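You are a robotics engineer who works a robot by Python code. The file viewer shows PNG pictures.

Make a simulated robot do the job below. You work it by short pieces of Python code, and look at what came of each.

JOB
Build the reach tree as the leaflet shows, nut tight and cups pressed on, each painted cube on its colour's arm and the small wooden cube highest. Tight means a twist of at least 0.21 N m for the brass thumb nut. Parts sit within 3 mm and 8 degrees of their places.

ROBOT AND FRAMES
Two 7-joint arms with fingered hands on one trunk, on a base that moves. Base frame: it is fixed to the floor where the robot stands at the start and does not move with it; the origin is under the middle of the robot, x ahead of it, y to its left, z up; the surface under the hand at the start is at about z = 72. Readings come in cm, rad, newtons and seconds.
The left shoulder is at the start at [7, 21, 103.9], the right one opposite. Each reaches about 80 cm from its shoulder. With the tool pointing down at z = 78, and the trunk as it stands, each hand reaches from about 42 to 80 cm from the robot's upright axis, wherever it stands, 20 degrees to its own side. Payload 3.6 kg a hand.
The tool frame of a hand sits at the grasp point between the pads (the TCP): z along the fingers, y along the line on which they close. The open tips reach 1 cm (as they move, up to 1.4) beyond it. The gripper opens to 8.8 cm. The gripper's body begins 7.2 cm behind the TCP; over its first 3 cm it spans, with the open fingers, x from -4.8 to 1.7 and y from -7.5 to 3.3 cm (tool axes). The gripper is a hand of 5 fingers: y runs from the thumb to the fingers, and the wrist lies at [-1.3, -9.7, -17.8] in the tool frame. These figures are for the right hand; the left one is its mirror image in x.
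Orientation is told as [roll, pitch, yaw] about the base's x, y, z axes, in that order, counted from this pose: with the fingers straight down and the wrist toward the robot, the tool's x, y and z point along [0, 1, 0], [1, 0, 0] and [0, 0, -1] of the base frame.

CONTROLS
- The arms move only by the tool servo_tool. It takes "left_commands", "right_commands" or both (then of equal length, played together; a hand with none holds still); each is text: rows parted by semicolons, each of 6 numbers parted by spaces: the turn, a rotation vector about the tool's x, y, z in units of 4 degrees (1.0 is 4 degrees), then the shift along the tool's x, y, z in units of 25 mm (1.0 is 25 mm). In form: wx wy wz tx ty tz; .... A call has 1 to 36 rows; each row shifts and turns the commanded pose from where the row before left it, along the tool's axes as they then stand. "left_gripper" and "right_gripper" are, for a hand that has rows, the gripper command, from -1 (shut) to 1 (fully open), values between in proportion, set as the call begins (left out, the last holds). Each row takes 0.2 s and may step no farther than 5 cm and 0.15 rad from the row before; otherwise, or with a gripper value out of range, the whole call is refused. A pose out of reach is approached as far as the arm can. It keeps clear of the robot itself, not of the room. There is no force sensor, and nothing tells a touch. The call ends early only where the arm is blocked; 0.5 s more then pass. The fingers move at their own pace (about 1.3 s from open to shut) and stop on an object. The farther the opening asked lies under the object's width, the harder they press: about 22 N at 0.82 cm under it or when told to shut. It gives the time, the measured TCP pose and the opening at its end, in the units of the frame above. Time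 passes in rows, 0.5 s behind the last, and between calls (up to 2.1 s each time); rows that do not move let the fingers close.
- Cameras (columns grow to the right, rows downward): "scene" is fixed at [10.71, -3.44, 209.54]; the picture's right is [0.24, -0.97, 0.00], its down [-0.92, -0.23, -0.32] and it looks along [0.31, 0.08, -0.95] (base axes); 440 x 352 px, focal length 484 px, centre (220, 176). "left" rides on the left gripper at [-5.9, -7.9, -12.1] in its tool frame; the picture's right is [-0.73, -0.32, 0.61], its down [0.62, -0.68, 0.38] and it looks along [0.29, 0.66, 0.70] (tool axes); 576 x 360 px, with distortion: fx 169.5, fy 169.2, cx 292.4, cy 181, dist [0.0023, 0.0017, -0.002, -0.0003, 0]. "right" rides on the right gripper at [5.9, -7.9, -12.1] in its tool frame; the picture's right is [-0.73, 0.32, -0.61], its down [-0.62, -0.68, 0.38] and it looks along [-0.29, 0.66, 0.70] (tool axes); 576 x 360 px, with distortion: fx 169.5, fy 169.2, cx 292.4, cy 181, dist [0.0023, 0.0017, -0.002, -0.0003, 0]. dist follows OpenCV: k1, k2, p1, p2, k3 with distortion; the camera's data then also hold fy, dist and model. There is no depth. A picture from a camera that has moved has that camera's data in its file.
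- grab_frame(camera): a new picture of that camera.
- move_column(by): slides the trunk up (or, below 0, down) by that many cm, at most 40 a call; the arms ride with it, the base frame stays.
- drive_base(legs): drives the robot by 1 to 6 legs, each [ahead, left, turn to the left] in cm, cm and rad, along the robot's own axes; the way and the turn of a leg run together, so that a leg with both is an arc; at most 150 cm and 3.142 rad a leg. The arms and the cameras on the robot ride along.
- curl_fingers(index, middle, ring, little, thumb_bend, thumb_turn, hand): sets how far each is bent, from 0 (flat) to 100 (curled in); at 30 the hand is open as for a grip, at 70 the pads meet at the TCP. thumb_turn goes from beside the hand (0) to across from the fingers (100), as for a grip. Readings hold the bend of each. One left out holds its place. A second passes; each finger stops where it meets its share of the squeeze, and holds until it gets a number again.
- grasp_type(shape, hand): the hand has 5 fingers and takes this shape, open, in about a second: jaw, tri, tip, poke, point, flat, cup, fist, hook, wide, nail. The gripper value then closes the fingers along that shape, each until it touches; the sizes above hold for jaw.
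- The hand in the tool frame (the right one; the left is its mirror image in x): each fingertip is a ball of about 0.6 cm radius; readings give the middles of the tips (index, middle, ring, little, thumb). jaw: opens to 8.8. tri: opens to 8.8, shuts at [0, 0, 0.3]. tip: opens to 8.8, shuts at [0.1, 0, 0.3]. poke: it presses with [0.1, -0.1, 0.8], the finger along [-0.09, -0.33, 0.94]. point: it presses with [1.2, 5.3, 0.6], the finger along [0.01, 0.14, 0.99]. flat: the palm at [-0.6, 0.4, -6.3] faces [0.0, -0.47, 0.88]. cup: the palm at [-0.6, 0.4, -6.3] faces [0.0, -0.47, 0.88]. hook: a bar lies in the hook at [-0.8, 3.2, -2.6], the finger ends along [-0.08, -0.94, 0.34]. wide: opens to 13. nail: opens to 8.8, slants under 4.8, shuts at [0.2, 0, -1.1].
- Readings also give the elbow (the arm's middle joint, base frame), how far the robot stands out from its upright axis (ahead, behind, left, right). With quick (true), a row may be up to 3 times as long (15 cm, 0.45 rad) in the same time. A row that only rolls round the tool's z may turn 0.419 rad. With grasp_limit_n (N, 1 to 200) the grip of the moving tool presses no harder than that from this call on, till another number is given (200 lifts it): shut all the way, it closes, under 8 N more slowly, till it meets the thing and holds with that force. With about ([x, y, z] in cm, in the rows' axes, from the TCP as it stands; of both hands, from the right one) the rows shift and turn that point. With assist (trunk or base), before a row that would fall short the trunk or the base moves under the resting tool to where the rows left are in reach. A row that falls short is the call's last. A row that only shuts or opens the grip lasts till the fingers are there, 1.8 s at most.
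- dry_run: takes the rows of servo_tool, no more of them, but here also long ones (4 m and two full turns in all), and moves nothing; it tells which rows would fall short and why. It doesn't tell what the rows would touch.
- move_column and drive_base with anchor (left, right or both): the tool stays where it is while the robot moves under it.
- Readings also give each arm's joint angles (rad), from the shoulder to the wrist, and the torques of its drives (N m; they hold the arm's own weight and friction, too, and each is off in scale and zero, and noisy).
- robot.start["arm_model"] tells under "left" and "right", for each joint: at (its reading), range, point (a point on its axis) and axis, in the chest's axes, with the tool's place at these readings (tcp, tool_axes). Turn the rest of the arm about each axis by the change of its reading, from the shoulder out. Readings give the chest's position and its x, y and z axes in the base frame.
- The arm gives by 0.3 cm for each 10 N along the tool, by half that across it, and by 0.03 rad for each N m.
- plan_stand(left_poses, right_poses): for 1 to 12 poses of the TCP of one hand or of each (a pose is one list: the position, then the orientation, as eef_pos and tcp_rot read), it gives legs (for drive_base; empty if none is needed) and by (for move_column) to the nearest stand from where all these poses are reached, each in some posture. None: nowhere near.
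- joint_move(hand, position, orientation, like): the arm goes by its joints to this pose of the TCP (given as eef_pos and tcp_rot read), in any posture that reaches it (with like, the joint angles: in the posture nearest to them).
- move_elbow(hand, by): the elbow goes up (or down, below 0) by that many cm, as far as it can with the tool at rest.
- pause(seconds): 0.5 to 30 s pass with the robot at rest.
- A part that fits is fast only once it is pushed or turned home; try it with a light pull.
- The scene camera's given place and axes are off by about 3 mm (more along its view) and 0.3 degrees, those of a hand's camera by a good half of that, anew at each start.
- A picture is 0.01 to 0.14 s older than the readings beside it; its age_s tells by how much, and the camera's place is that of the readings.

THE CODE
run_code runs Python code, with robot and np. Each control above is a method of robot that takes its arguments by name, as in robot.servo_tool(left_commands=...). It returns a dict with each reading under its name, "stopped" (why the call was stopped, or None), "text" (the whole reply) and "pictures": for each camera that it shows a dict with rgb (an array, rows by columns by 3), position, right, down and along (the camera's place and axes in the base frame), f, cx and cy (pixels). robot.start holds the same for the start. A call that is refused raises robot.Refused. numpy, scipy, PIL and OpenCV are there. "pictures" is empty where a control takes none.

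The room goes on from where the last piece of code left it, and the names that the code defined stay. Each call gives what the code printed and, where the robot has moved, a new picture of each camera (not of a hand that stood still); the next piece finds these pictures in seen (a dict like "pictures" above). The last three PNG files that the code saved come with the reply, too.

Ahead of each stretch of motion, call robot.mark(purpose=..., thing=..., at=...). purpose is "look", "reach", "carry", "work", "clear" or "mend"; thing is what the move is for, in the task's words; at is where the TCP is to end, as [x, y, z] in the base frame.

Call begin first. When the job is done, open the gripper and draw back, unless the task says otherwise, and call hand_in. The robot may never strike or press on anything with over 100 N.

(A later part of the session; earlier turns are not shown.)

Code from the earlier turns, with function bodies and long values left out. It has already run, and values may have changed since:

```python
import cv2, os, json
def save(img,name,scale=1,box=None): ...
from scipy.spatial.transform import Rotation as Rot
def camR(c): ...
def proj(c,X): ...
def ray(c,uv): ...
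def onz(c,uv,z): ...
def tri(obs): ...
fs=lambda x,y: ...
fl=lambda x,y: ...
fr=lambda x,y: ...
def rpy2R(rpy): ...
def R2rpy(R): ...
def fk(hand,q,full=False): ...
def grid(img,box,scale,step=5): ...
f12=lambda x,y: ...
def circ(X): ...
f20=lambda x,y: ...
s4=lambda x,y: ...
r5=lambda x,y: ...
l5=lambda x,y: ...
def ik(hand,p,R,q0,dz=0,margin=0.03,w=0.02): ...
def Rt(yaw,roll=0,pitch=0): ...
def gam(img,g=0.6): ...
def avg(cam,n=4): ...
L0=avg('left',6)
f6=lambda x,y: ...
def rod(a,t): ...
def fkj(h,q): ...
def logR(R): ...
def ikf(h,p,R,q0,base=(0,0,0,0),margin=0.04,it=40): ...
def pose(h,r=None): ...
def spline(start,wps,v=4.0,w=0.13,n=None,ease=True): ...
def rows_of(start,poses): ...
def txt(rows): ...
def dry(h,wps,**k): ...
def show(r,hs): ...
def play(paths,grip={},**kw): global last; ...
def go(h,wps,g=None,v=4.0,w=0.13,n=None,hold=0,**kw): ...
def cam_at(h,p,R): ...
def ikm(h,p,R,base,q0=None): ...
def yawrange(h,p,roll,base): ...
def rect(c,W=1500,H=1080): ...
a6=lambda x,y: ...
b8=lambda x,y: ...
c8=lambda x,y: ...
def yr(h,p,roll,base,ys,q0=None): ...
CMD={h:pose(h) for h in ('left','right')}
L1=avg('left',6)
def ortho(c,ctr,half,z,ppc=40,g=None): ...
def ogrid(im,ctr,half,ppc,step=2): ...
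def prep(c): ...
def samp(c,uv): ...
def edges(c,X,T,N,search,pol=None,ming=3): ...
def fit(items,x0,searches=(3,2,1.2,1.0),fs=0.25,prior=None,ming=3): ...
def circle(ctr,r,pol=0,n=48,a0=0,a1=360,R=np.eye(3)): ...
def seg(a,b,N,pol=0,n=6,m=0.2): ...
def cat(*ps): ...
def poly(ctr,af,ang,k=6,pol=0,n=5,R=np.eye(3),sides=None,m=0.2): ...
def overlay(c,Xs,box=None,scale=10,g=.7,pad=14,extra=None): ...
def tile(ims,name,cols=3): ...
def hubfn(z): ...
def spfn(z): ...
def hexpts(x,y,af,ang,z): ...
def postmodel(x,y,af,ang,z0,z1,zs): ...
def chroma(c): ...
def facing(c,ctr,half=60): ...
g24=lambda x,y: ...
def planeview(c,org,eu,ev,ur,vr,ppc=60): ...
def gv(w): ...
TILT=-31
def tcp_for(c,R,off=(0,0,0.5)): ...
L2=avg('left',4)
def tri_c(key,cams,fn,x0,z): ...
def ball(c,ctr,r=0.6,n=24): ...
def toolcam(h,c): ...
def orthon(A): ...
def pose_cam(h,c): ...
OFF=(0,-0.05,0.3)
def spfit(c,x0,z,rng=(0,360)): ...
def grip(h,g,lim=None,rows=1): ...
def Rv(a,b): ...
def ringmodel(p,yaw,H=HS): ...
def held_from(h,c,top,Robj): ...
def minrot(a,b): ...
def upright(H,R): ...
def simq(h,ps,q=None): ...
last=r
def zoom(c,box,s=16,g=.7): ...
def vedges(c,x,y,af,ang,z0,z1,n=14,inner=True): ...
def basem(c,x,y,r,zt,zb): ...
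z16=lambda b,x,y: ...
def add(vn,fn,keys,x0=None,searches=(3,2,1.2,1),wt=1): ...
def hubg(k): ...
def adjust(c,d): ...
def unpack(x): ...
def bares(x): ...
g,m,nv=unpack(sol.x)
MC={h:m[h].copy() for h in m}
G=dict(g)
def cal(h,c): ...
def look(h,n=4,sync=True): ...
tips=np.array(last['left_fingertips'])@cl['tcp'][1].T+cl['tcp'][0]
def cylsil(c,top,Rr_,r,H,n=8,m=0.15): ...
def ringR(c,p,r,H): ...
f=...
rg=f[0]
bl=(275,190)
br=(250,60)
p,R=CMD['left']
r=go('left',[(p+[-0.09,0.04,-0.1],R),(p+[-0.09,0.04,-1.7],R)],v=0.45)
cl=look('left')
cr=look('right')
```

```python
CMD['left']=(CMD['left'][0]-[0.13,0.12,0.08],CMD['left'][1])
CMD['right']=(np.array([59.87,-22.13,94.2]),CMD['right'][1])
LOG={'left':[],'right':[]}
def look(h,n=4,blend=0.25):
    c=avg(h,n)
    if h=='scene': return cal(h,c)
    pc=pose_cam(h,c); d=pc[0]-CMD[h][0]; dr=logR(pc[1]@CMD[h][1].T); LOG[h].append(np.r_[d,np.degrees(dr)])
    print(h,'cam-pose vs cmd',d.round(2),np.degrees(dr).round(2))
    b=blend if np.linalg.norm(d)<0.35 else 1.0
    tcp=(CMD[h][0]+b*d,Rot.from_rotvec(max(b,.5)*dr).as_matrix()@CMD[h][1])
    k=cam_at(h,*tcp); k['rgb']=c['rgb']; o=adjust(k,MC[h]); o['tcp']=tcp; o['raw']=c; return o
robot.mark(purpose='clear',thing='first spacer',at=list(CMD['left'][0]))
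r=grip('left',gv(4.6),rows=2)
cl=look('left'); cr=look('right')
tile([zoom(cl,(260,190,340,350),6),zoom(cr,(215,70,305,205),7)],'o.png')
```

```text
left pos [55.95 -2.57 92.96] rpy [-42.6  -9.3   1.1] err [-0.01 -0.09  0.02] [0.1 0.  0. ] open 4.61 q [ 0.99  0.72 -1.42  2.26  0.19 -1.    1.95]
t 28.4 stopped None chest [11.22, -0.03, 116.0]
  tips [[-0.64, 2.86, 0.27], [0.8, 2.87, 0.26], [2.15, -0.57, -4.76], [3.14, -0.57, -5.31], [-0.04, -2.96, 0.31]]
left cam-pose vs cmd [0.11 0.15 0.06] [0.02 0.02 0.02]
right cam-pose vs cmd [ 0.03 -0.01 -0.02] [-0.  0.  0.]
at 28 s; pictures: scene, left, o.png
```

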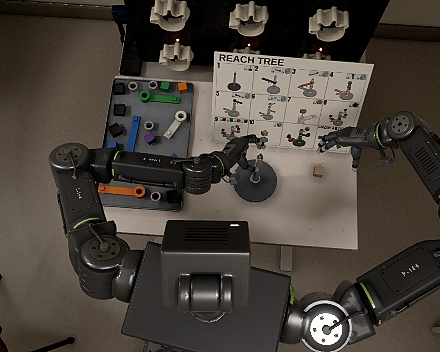

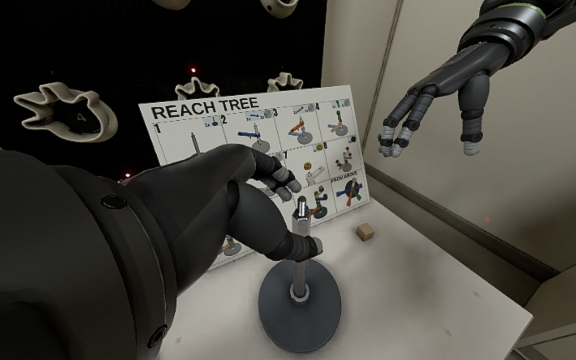

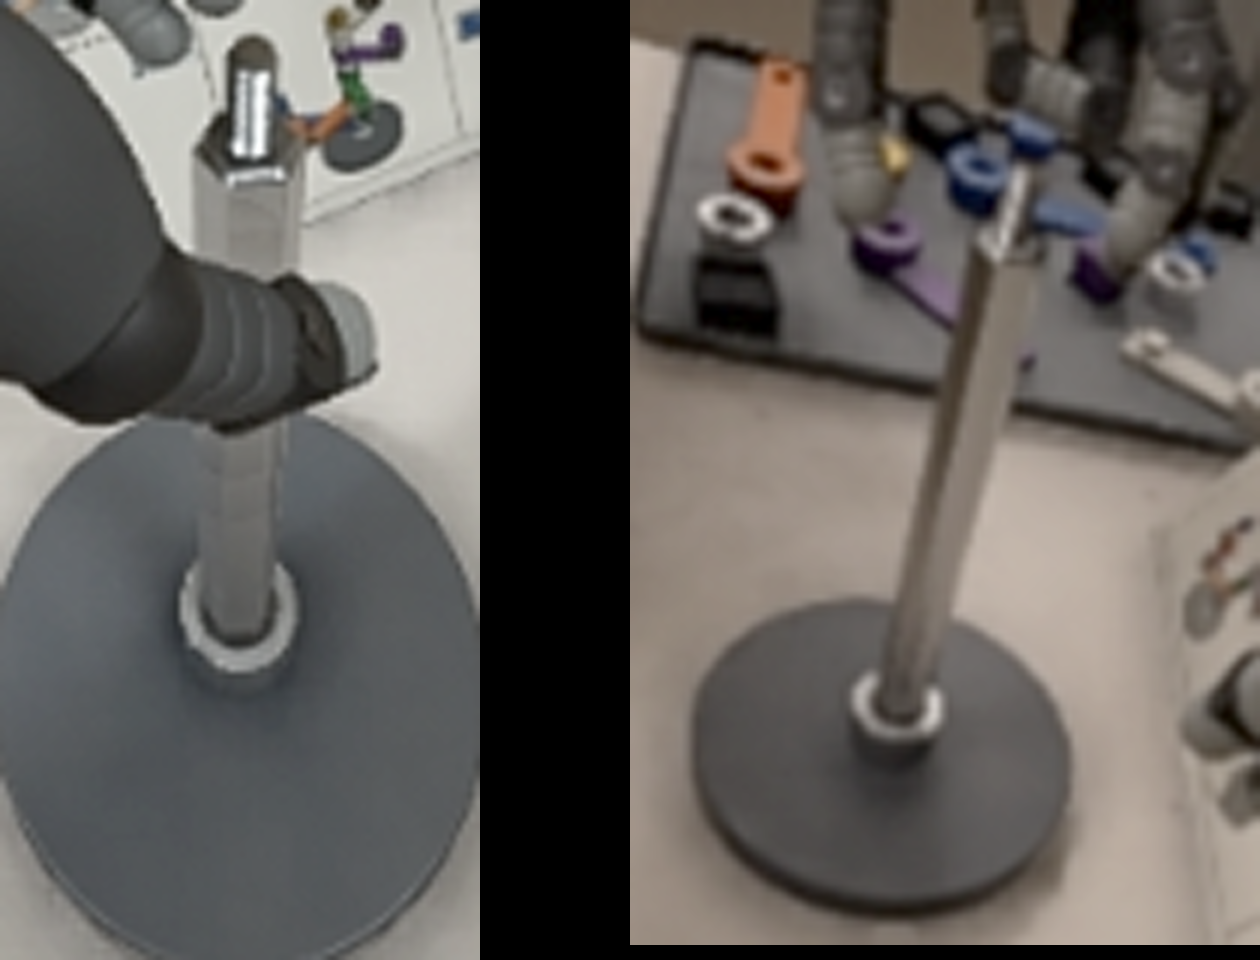

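```python
CLP,CRP=cl,cr
def postfn(c,inner=True,zr=((89.7,92.0),(76,82))):
    return lambda p:cat(*[vedges(c,p[0],p[1],p[2],p[3],a,b,inner=inner) for a,b in zr])
f=fit([(cl,postfn(cl)),(cr,postfn(cr,zr=((80,91.5),)))],[56.35,-2.78,1.6,110],(2,1.5,1.2,1),ming=1.5); print(f[:3]); pf=f[0]
hexi=lambda p:poly((p[0],p[1],92.45),p[2],p[3],n=6)
f2=fit([(cl,lambda p:poly((p[0],p[1],92.45),p[2],p[3],n=6,sides=[0,1,2,3]))],[56.35,-2.78,1.4,110],(1.5,1.2,1)); print(f2[:3])
im=ortho(cl,(56.35,-2.78),1.6,92.4,250,.7)
for a in (110,):
    hp=hexpts(56.35,-2.78,1.6,a,0); pts_=np.stack([(-2.78+1.6-hp[:,1])*250,(56.35+1.6-hp[:,0])*250],1).astype(np.int32); cv2.polylines(im,[pts_],True,(255,0,0),1)
tile([overlay(cl,postfn(cl)(pf)[0],scale=16,box=(280,192,325,242),extra=hexi(f2[0])[0]),im],'o.png')
fr_=fit([(cr,lambda p:circle((pf[0],pf[1],p[0]),1.4,-1,20,-170,-10)),(cl,lambda p:circle((pf[0],pf[1],p[0]),1.4,-1,20,100,260))],[75.4],(2,1.5,1)); print('ring top',fr_[:3])
```

```text
(array([ 56.4 ,  -2.8 ,   1.59, 108.88]), 0.13783239628450578, 151)
(array([ 56.56,  -2.73,   1.5 , 112.43]), 0.1598713643751713, 19)
ring top (array([75.44]), 0.2566175868830607, 40)
at 28 s; pictures: o.png
```

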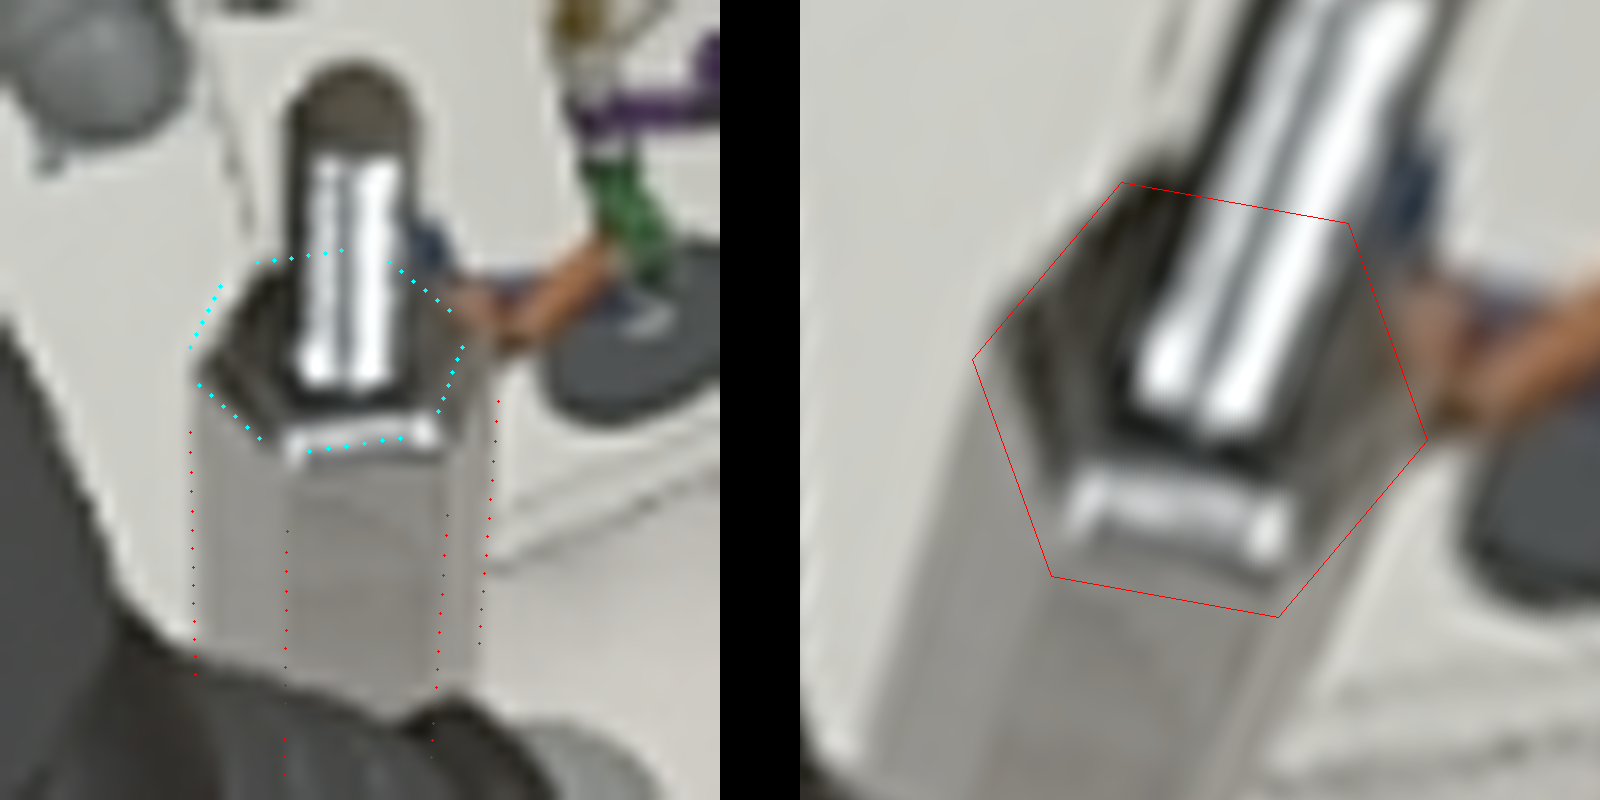

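```python
POST=np.array([56.40,-2.80]); PANG=109.5; ZF=72.58; ZH=74.43
def drylong(h,wps):
    r=robot.dry_run(**{h+'_commands':txt(rows_of(CMD[h],wps))}); print(r['text'].split('\n')[0]); return r
def gp(c,z,yaw,roll=None,pitch=0):
    R=Rt(yaw,TILT if roll is None else roll,pitch); return tcp_for((c[0],c[1],z),R,OFF),R
hb=(54.29,35.75)
for y0 in (-70,-75,-80):
    seq=[((55,7,95),Rt(-8,-38,-5)),gp(hb,79,y0),gp(hb,73.45,y0),gp(hb,80,y0),gp((54,18,97),97,y0+70),gp(POST,96.5,y0+104.3),gp(POST,86,y0+104.3),gp(POST,76.4,y0+104.3)]
    drylong('left',seq)
    q=None;s=CMD['left']
    for w_ in seq:
        q=simq('left',spline(s,[w_]),q); s=w_
```

```text
every row is in reach
q [ 1.2   1.09 -1.5   2.32  0.68 -0.68  1.6 ] e 0.0 elbow [ 33.72  46.74 110.29]
q [ 1.22  0.99 -1.83  0.98  2.52 -1.37 -1.37] e 0.01 elbow [ 35.87  44.93 108.88]
q [ 1.14  0.83 -1.94  0.73  2.67 -1.37 -1.54] e 0.02 elbow [ 38.1   41.78 105.66]
q [ 1.32  0.99 -1.97  1.02  2.6  -1.35 -1.39] e 0.0 elbow [ 36.15  45.12 110.36]
q [ 1.92  1.38 -2.12  2.38  1.01 -0.66  1.43] e 0.0 elbow [ 26.12  50.57 117.5 ]
q [ 1.97  0.22 -2.09  2.2   0.87 -1.37  2.95] e 0.01 elbow [ 46.63  24.98 126.65]
q [ 1.66  0.2  -2.18  2.07  0.59 -1.37  2.96] e 0.78 elbow [ 48.54  24.66 117.27]
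q [ 1.36  0.18 -2.21  1.85  0.34 -1.37  2.96] e 0.3 elbow [ 47.56  24.12 108.03]
every row is in reach
q [ 1.2   1.09 -1.5   2.32  0.68 -0.68  1.6 ] e 0.0 elbow [ 33.72  46.74 110.29]
q [ 1.41  0.89 -2.22  0.94  2.76 -1.37 -1.54] e 0.01 elbow [ 38.5   43.31 110.98]
q [ 1.23  0.78 -2.19  0.73  2.82 -1.37 -1.64] e 0.36 elbow [ 39.59  40.79 106.76]
q [ 1.46  0.9  -2.28  0.97  2.78 -1.37 -1.53] e 0.0 elbow [ 38.47  43.54 111.98]
q [ 2.26  1.32 -2.49  2.33  1.13 -0.52  1.31] e 0.0 elbow [ 26.68  50.15 120.25]
q [ 1.9   0.3  -2.03  2.22  0.8  -1.37  2.82] e 0.0 elbow [ 46.89  27.36 124.56]
q [ 1.67  0.21 -2.21  2.09  0.52 -1.35  2.95] e 0.0 elbow [ 48.49  25.07 117.35]
q [ 1.4   0.18 -2.27  1.87  0.3  -1.31  2.96] e 0.0 elbow [ 47.81  24.25 109.06]
left hand would fall short: row 3 (row 3: joint 5, 6 at its end (1 is at the shoulder); short by 1.9 cm and 0.0 rad; another posture of the arm reaches the last pose; with assist the robot looks for a place from which the rows are in reach)
q [ 1.2   1.09 -1.5   2.32  0.68 -0.68  1.6 ] e 0.0 elbow [ 33.72  46.74 110.29]
q [ 1.47  0.84 -2.37  0.94  2.82 -1.37 -1.62] e 0.43 elbow [ 39.63  42.42 111.94]
q [ 1.27  0.76 -2.26  0.75  2.82 -1.37 -1.69] e 0.82 elbow [ 40.19  40.38 107.32]
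q [ 1.51  0.85 -2.39  0.97  2.82 -1.37 -1.61] e 0.41 elbow [ 39.47  42.72 112.76]
q [ 2.28  1.3  -2.51  2.29  1.32 -0.46  1.07] e 0.0 elbow [ 26.95  50.   120.69]
q [ 1.8   0.38 -1.96  2.23  0.73 -1.37  2.67] e 0.0 elbow [ 46.91  29.8  121.83]
q [ 1.58  0.31 -2.12  2.1   0.44 -1.33  2.78] e 0.0 elbow [ 47.95  27.97 114.87]
q [ 1.37  0.24 -2.23  1.89  0.23 -1.25  2.86] e 0.0 elbow [ 47.37  26.09 108.38]
at 28 s; pictures: scene
```

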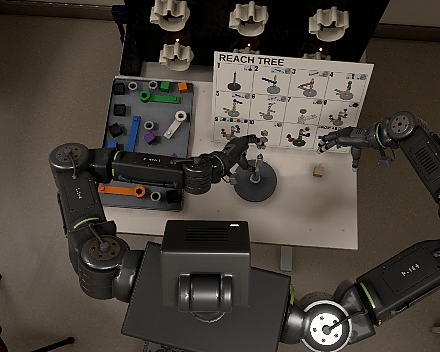

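```python
TILT=-28
wps=[((55,7,95),Rt(-8,-37,-5)),gp((54.3,31,0),87,-58),gp(hb,77.6,-73)]
r=dry('left',wps)
if 'every row' in r['text']:
    robot.mark(purpose='reach',thing='blue arm',at=list(gp(hb,73.5,-73)[0]))
    r=go('left',wps,g=gv(4.5),v=4.5,w=.14); print(r['left_elbow'],r['left_fingertips'])
    cl=look('left'); save(zoom(cl,(220,150,400,330),6),'o.png')
```

```text
every row is in reach
left fingertips at the last pose, as now bent (base frame): [[54.6, 32.6, 78.0], [55.8, 33.0, 77.3], [58.3, 37.4, 81.2], [59.3, 37.7, 81.2], [53.5, 38.5, 77.7]]
left pos [54.39 35.77 77.83] rpy [-27.9  -0.5 -72.9] err [-0.05  0.03 -0.03] [-0.4 -0.2  0.1] open 4.56 q [ 1.09  0.99 -1.59  1.    2.36 -1.38 -1.38]
t 31.5 stopped None chest [11.2, 0.06, 116.09]
[34.66, 45.62, 107.25] [[-0.68, 2.8, 0.29], [0.8, 2.87, 0.26], [2.1, -0.61, -4.74], [3.03, -0.7, -5.2], [0.03, -2.9, 0.28]]
left cam-pose vs cmd [-0.04  0.14 -0.04] [-0.38 -0.19  0.06]
at 31 s; pictures: scene, left, o.png
```

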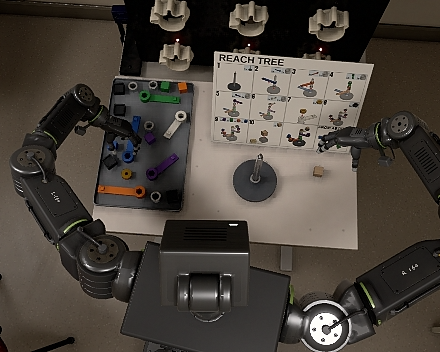

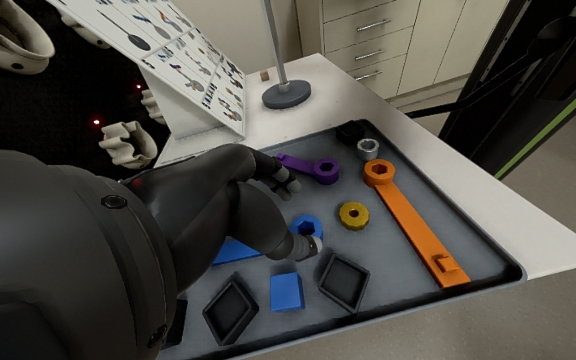

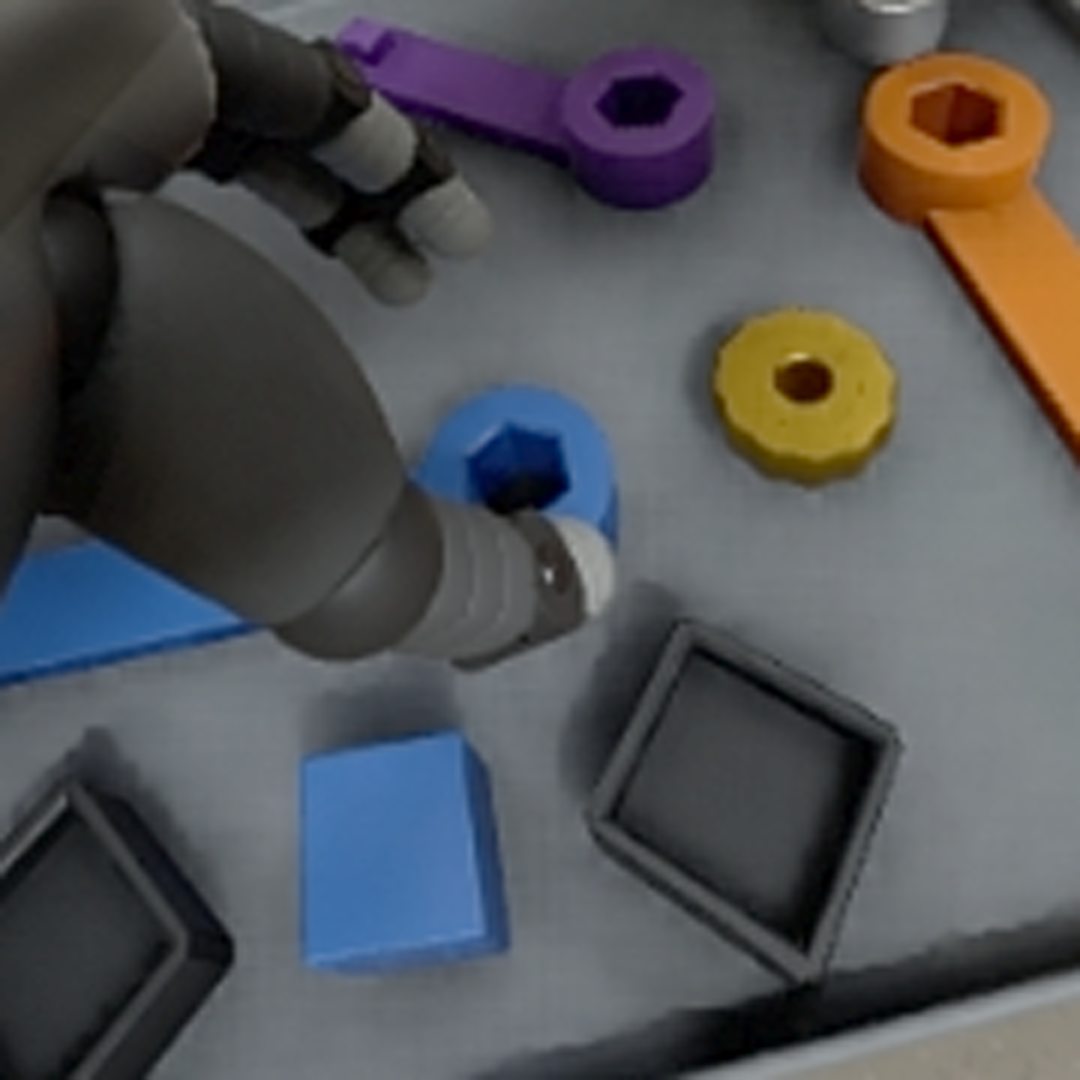

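```python
CB=cl
def hubfit(c,x0,z=None,rng=(0,360),searches=(3,2,1.2,1)):
    z=ZH if z is None else z
    return fit([(c,lambda p:cat(circle((p[0],p[1],z),p[3],0,40,*rng),poly((p[0],p[1],z),1.67,p[2],pol=1)))],[*x0,1.69],searches)
fb=hubfit(cl,(54.29,35.75,5),rng=(-190,-10)); print('blue',fb[:3])
for k in ('purple','orange'):
    f=hubfit(cl,(G[k+'x'],G[k+'y'],G[k+'a'])); x,y=f[0][:2]; a0,a1=facing(cl,np.array([x,y,74]),40)
    if k=='orange': a0,a1=0,50
    f2=fit([(cl,lambda p:circle((x,y,p[0]),f[0][3],0,20,a0,a1))],[72.6],(2,1.5,1)); print(k,f[:3],'BA',G[k+'x'],G[k+'y'],'bottom',f2[0])
    print(tri([(cl,proj(cl,[x,y,ZH])[0])]+[(cc,proj(cc,[*hubfit(cc,(x,y,G[k+'a']))[0][:2],ZH])[0]) for cc in (cal('left',L0),cal('left',L1))]))
tile([overlay(cl,cat(circle((*fb[0][:2],ZH),1.69),poly((*fb[0][:2],ZH),1.67,fb[0][2]))[0],scale=14,pad=6)],'o.png')
```

```text
blue (array([54.32, 35.55, -0.49,  1.69]), 0.1297601179671665, 69)
purple (array([ 50.83,  27.12, -35.44,   1.67]), 0.13311420740024887, 70) BA 50.80398202349958 27.22097486465333 bottom [72.51]
(array([50.79, 27.23, 74.51]), [array([0.4, 0.1]), array([-0.2,  0.1]), array([ 0.1, -0.5])])
orange (array([44.67, 28.99, 98.85,  1.69]), 0.1637750484867324, 68) BA 44.6080133440608 29.11143743997146 bottom [72.53]
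(array([44.62, 29.09, 74.49]), [array([0.8, 0.2]), array([-0.2, -0. ]), array([ 0.2, -0.7])])
at 31 s; pictures: o.png
```

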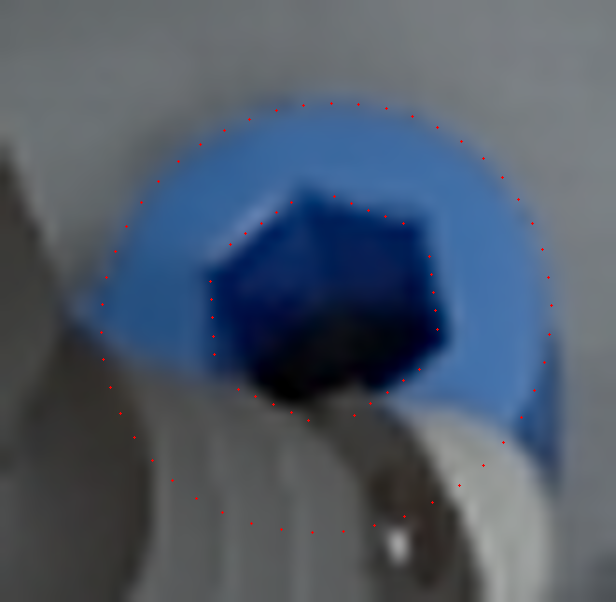

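```python
ZH=74.48; ZF=72.53
tg=gp((54.32,35.6),73.47,-73)
r=go('left',[(tg[0]+[0,0,2.2],tg[1]),tg],v=1.5); print(r['left_fingertips'])
r=grip('left',-1,14)
c2=look('left')
fb=hubfit(c2,(54.32,35.6,4),rng=(-190,-10)); print('blue',fb[:3])
save(overlay(c2,cat(circle((*fb[0][:2],ZH),1.69),poly((*fb[0][:2],ZH),1.67,fb[0][2]))[0],scale=12,pad=25),'o.png')
```

```text
left pos [54.61 35.56 73.81] rpy [-27.8  -0.3 -72.8] err [ 0.14 -0.03  0.08] [-0.2 -0.3  0.2] open 4.55 q [ 1.03  0.89 -1.63  0.83  2.4  -1.37 -1.49]
t 33.2 stopped None chest [11.1, 0.08, 116.08]
[[-0.68, 2.8, 0.29], [0.8, 2.87, 0.26], [2.1, -0.61, -4.74], [3.03, -0.7, -5.2], [0.03, -2.9, 0.28]]
left pos [54.61 35.58 73.81] rpy [-27.8  -0.3 -72.8] err [ 0.14 -0.01  0.08] [-0.2 -0.3  0.2] open 2.63 q [ 1.03  0.89 -1.63  0.83  2.4  -1.37 -1.49]
t 34.7 stopped None chest [11.11, 0.09, 116.08]
  tips [[-0.85, 2.0, 0.26], [0.62, 1.88, 0.3], [2.15, -0.47, -5.02], [2.97, -0.71, -5.39], [-0.02, -2.11, 0.33]]
left cam-pose vs cmd [ 0.04  0.22 -0.04] [-0.2  -0.21  0.01]
blue (array([54.19, 35.54,  4.99,  1.69]), 0.1958728693537729, 70)
at 35 s; pictures: scene, left, o.png
```

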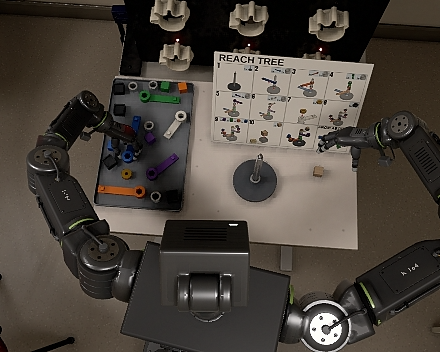

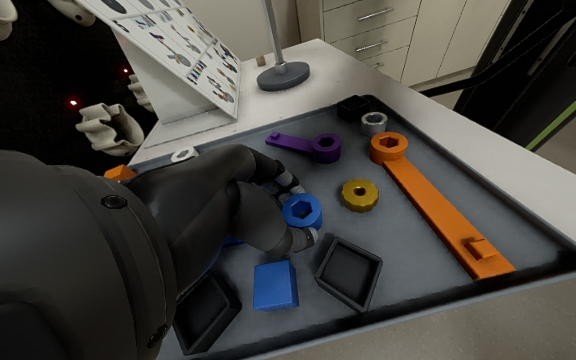

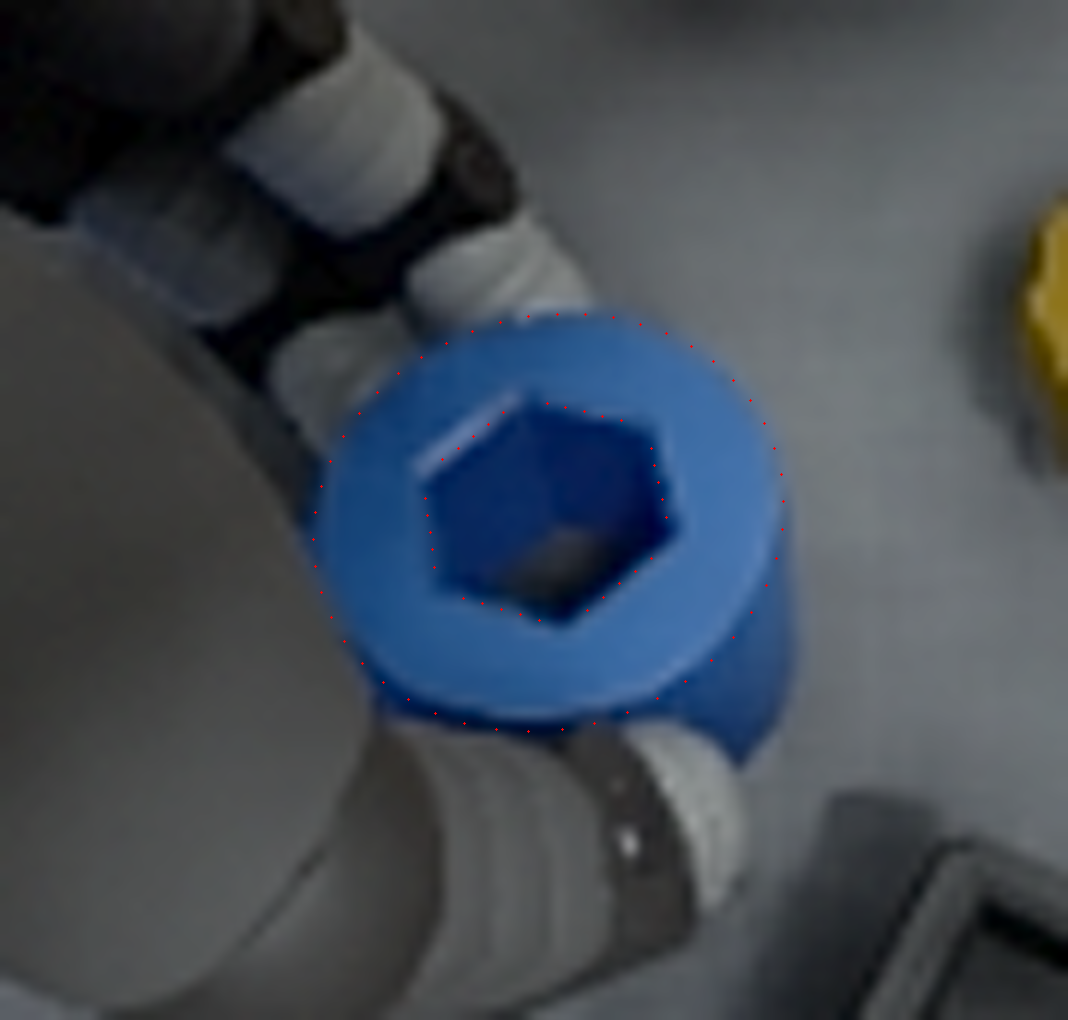

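```python
robot.mark(purpose='carry',thing='blue arm',at=[56.4,-2.8,76.5])
p,R=CMD['left']
r=go('left',[(p+[0,0,6],R)],v=2.0); print(r['left_fingertips'])
c3=look('left'); cr=look('right'); cs=look('scene')
ARM=dict(blue=12.0,orange=10.6,green=9.2,purple=7.8,white=6.5)
def Rob(p): return Rv(p[3],p[4])@rod([0,0,1],np.radians(p[5]))
def hubmodel(c,p,rng=(0,360),deep=True,sil=(1,)):
    R=Rob(p); top=np.array(p[:3]); out=[circle(top,1.69,0,40,*rng,R=R),poly(top,1.68,0,pol=1,R=R)]
    d=R.T@(c['position']-top); az=np.degrees(np.arctan2(d[1],d[0]))
    for sg in sil:
        ax=R[:,2]; s=np.cross(ax,c['position']-top); s/=np.linalg.norm(s); out.append(seg(top+sg*1.7*s,top+sg*1.7*s-ax*1.95,sg*s,0,8,.25))
    return cat(*out)
f=fit([(c3,lambda p:hubmodel(c3,p))],[54.2,35.55,80.5,0,0,5],(3,2,1.5,1)); print(f[:3]); hp_=f[0]
def armpts(p,Lp):
    R=Rob(p); top=np.array(p[:3]); b=np.array([[1.5,1.05,-1.35],[Lp+1.2,1.05,-1.35],[Lp+1.2,-1.05,-1.35],[1.5,-1.05,-1.35]])
    pts=np.vstack([np.linspace(b[i],b[i+1],14) for i in range(3)]); return np.vstack([top+pts@R.T,circle(top,1.7,R=R,n=24)[0],circle(top-R[:,2]*1.95,1.7,R=R,n=24)[0],poly(top-R[:,2]*1.95,1.68,0,R=R,n=3)[0]])
tile([overlay(c3,hubmodel(c3,hp_)[0],scale=10,pad=22,extra=armpts(hp_,12)),overlay(cr,armpts(hp_,12),scale=12,pad=10),overlay(cs,armpts(hp_,12),scale=10,pad=10)],'o.png')
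```

```text
left pos [54.56 35.44 79.75] rpy [-27.8  -0.3 -72.8] err [ 0.09 -0.15  0.02] [-0.2 -0.3  0.2] open 2.63 q [ 1.13  1.03 -1.6   1.08  2.35 -1.38 -1.33]
t 36.1 stopped None chest [11.11, 0.09, 116.08]
[[-0.68, 1.88, 0.31], [0.82, 1.81, 0.26], [2.08, -0.43, -5.5], [3.1, -0.5, -5.85], [-0.02, -2.11, 0.33]]
left cam-pose vs cmd [0.08 0.03 0.13] [-0.2  -0.2   0.07]
right cam-pose vs cmd [-0.1   0.03 -0.18] [-0.02 -0.03 -0.02]
(array([54.24, 35.53, 80.45, -2.31,  1.23,  6.41]), 0.1424237101040703, 62)
at 36 s; pictures: scene, left
```

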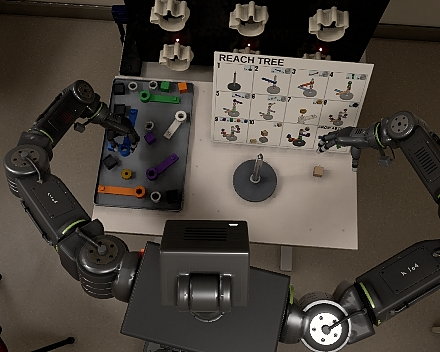

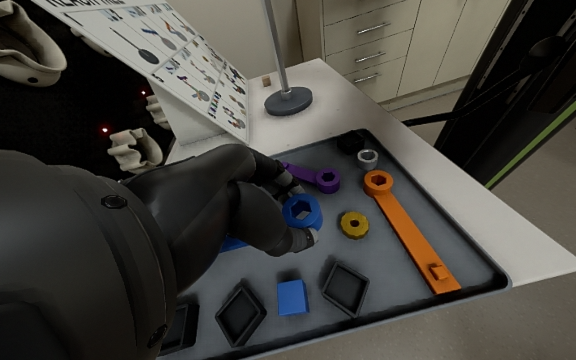

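View /workdir/runs/start0/o.png

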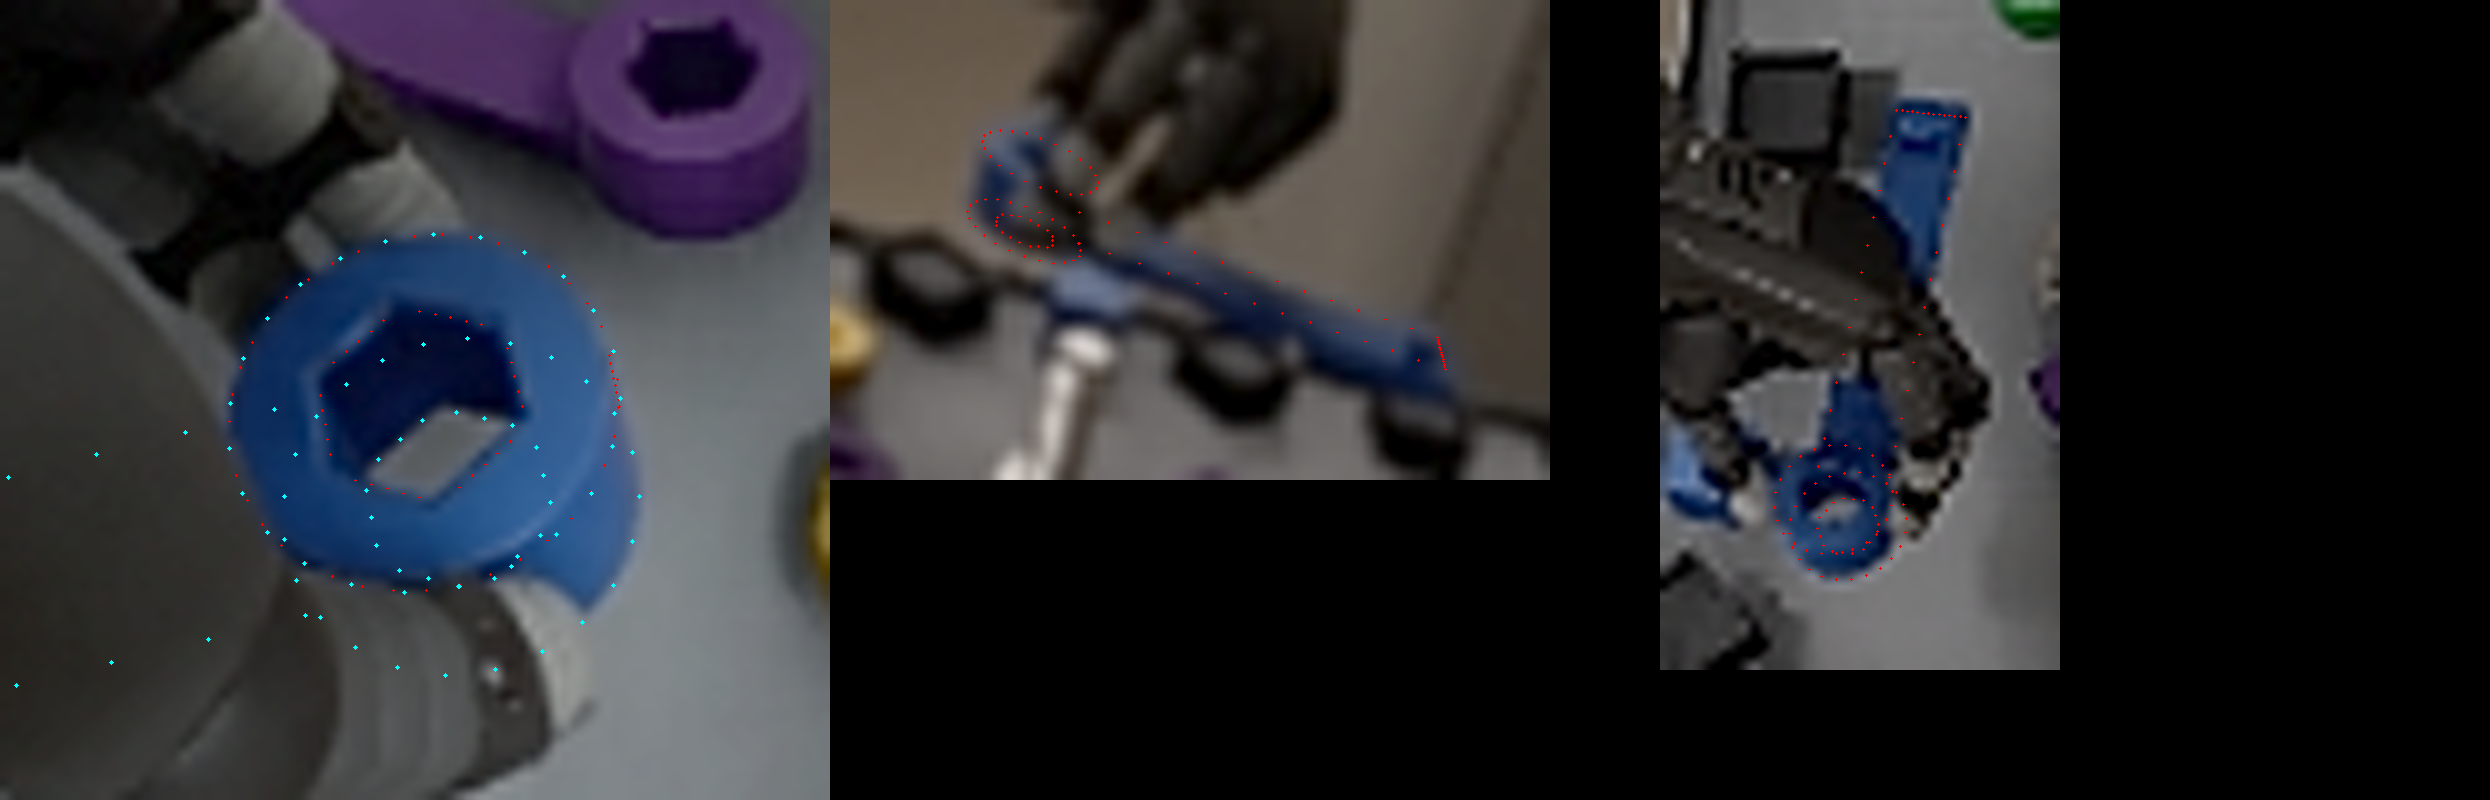

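```python
HH=1.95
def hubmodel(c,p,rng=(0,360),sil=(1,),hexs=True,bot=None):
    R=Rob(p); top=np.array(p[:3]); out=[circle(top,1.69,0,40,*rng,R=R)]
    d=R.T@(c['position']-top); az=np.degrees(np.arctan2(d[1],d[0]))
    if hexs:
        dd=(np.arange(6)*60-hexs_az+180)%360-180
        near=[i for i in range(6) if abs(dd[i])<75]; far=[i for i in range(6) if abs(dd[i])>=75]
        out+=[poly(top,1.66,0,R=R,sides=near),poly(top,1.72,0,R=R,sides=far,n=3)]
        fb=[i for i in range(6) if abs(dd[i])>125]
        out.append(poly(top-R[:,2]*HH,1.66,0,R=R,sides=fb,n=5,m=.25))
    for sg in sil:
        ax=R[:,2]; s=np.cross(ax,c['position']-top); s/=np.linalg.norm(s); out.append(seg(top+sg*1.7*s,top+sg*1.7*s-ax*HH,sg*s,0,8,.35))
    if bot is not None: out.append(circle(top-R[:,2]*HH,1.69,0,10,*(np.array(bot)+hexs_az),R=R))
    return cat(*out)
def setaz(c,p):
    global hexs_az
    d=Rob(p).T@(c['position']-np.array(p[:3])); hexs_az=np.degrees(np.arctan2(d[1],d[0]))
setaz(c3,hp_)
f=fit([(c3,lambda p:hubmodel(c3,p,(hexs_az+60,hexs_az+270),bot=(45,85)))],hp_,(2,1.5,1)); print(f[:3]); hp_=f[0]
H=held_from2=(c3['tcp'][1].T@(hp_[:3]-c3['tcp'][0]),c3['tcp'][1].T@Rob(hp_))
def place(H,top,ang):
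    R=rod([0,0,1],np.radians(ang))@H[1].T; return np.array(top,float)-R@H[0],R
tg=place(H,(*POST,97.4),PANG); print(tg[0],np.degrees(R2rpy(tg[1])))
wps=[place(H,(54.3,30,90),30),place(H,(55,10,98),90),tg]
r=dry('left',wps); drylong('left',wps+[place(H,(*POST,86),PANG),place(H,(*POST,77.5),PANG)])
save(overlay(c3,hubmodel(c3,hp_,(hexs_az+60,hexs_az+270),bot=(45,85))[0],scale=14,pad=8),'o2.png')
if 'every row' in r['text']:
    r=go('left',wps,v=3.5); print(r['left_elbow'],r['left_fingertips'])
    cl=look('left'); cr=look('right'); cs=look('scene')
    tile([zoom(cl,(260,180,340,280),10),zoom(cr,(230,40,310,140),10)],'o.png')
```

```text
(array([54.28, 35.45, 80.38, -1.93,  3.04,  4.1 ]), 0.1469292647991004, 89)
[56.17 -2.61 96.8 ] [-24.46   0.83  32.46]
every row is in reach
left fingertips at the last pose, as now bent (base frame): [[58.1, -2.3, 96.9], [57.3, -1.2, 96.2], [53.5, 0.6, 101.0], [52.9, 1.5, 100.9], [54.4, -3.9, 96.6]]
every row is in reach
left pos [56.05 -2.72 96.81] rpy [-24.6   0.3  32.4] err [-0.12 -0.11  0.01] [ 0.1 -0.5 -0.1] open 2.52 q [ 1.93  0.23 -2.    2.16  0.97 -1.42  2.76]
t 40.6 stopped None chest [11.19, -0.11, 116.11]
[46.72, 25.63, 125.39] [[-0.68, 1.88, 0.31], [0.82, 1.81, 0.26], [2.24, -0.41, -5.52], [3.12, -0.39, -5.92], [0.12, -2.07, 0.36]]
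left cam-pose vs cmd [-0.24 -0.05  0.18] [-0.03 -0.33 -0.23]
right cam-pose vs cmd [-0.02  0.01 -0.13] [0.11 0.05 0.04]
at 41 s; pictures: scene, left, o2.png, o.png
```

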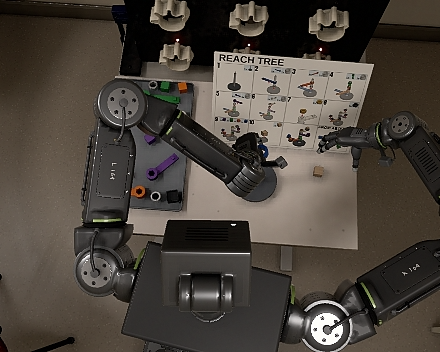

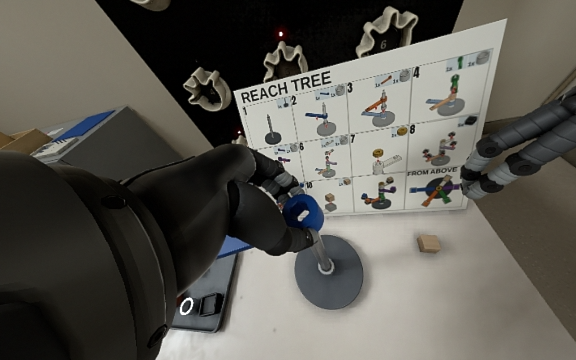

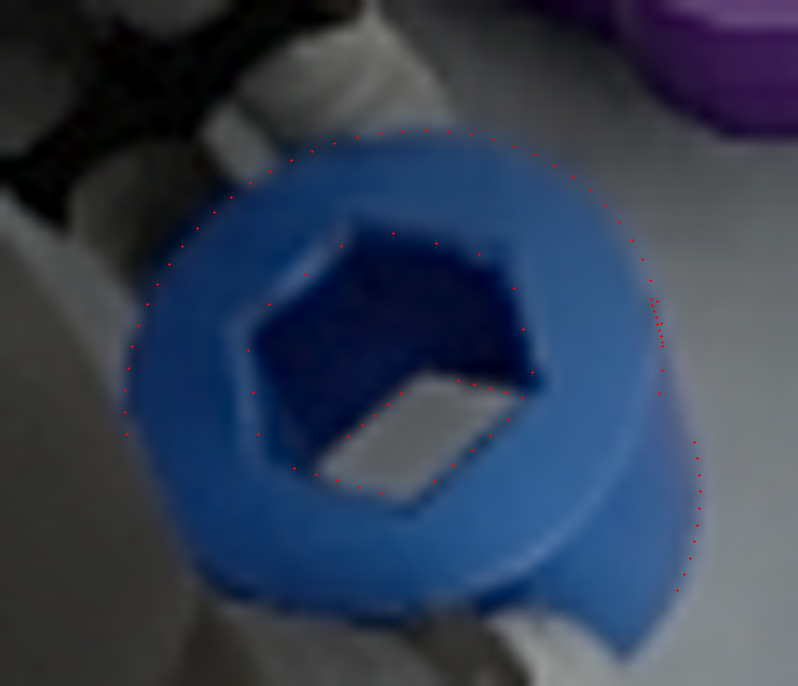

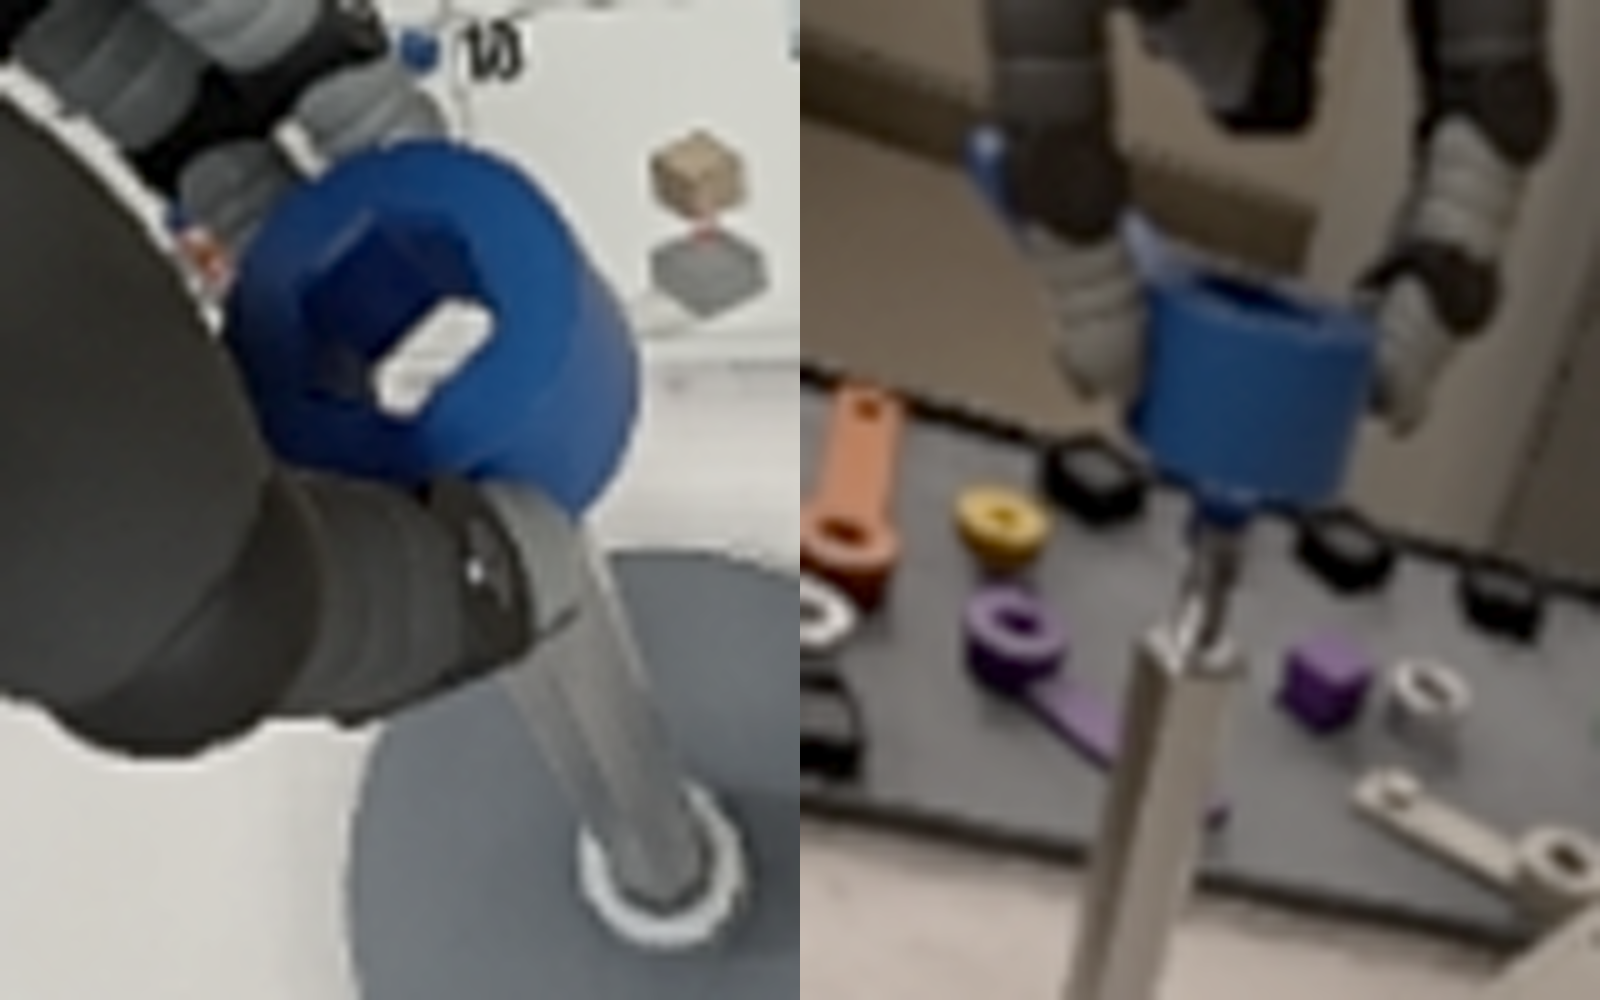

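```python
def barmodel(hub,ang,L,w,zt,peg=None):
    R=rod([0,0,1],np.radians(ang)); T=lambda x,y,z:np.array([hub[0],hub[1],0])+R@np.array([x,y,0])+[0,0,z]
    return cat(seg(T(2,w/2,zt),T(L,w/2,zt),R[:,1],0,14,.03),seg(T(2,-w/2,zt),T(L,-w/2,zt),-R[:,1],0,14,.03),seg(T(L,w/2,zt),T(L,-w/2,zt),R[:,0],0,5))
L1c,L0c,L2c=cal('left',L1),cal('left',L0),cal('left',L2)
ims=[]
for k,c,L0_ in [('blue',L1c,13.3),('orange',L1c,12),('purple',L1c,9.2),('white',L2c,8),('green',L2c,10.6),('orange',CB,12)]:
    x,y,a=hubfit(c,(G[k+'x'],G[k+'y'],G[k+'a']))[0][:3] if k!='green' else (G['greenx'],G['greeny'],-81)
    f=fit([(c,lambda p:barmodel((x,y),p[0],p[1],p[2],73.15))],[G[k+'a'],L0_,2.0],(4,3,2,1.2,1)); print(k,round(x,2),round(y,2),f[:3])
    a,Lb,w=f[0]; R=rod([0,0,1],np.radians(a)); pc=np.array([x,y,73.65])+R[:,0]*(Lb-1.2)
    ims.append(overlay(c,np.vstack([barmodel((x,y),a,Lb,w,73.15)[0],barmodel((x,y),a,Lb,w,72.53)[0]]),box=tuple(np.r_[proj(c,pc)[0]-25,proj(c,pc)[0]+25].astype(int)),scale=12,extra=poly(pc,0.9,a,4,n=3,m=0)[0]))
tile(ims,'o.png')
```

```text
blue 54.22 35.78 (array([ 6.11, 13.92,  2.1 ]), 0.06235540647556217, 33)
orange 44.56 29.17 (array([98.49, 12.39,  2.11]), 0.04257890841554646, 33)
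purple 50.75 27.28 (array([-35.37,   9.47,   2.18]), 0.11542426434857679, 32)
white 70.95 23.87 (array([160.51,   7.86,   2.2 ]), 0.12614121904595266, 33)
green 74.74 36.53 (array([-79.24,  10.11,   2.17]), 0.2044358441747691, 31)
orange 44.69 29.03 (array([99.01, 12.06,  2.16]), 0.12292165641615635, 32)
at 41 s; pictures: o.png
```

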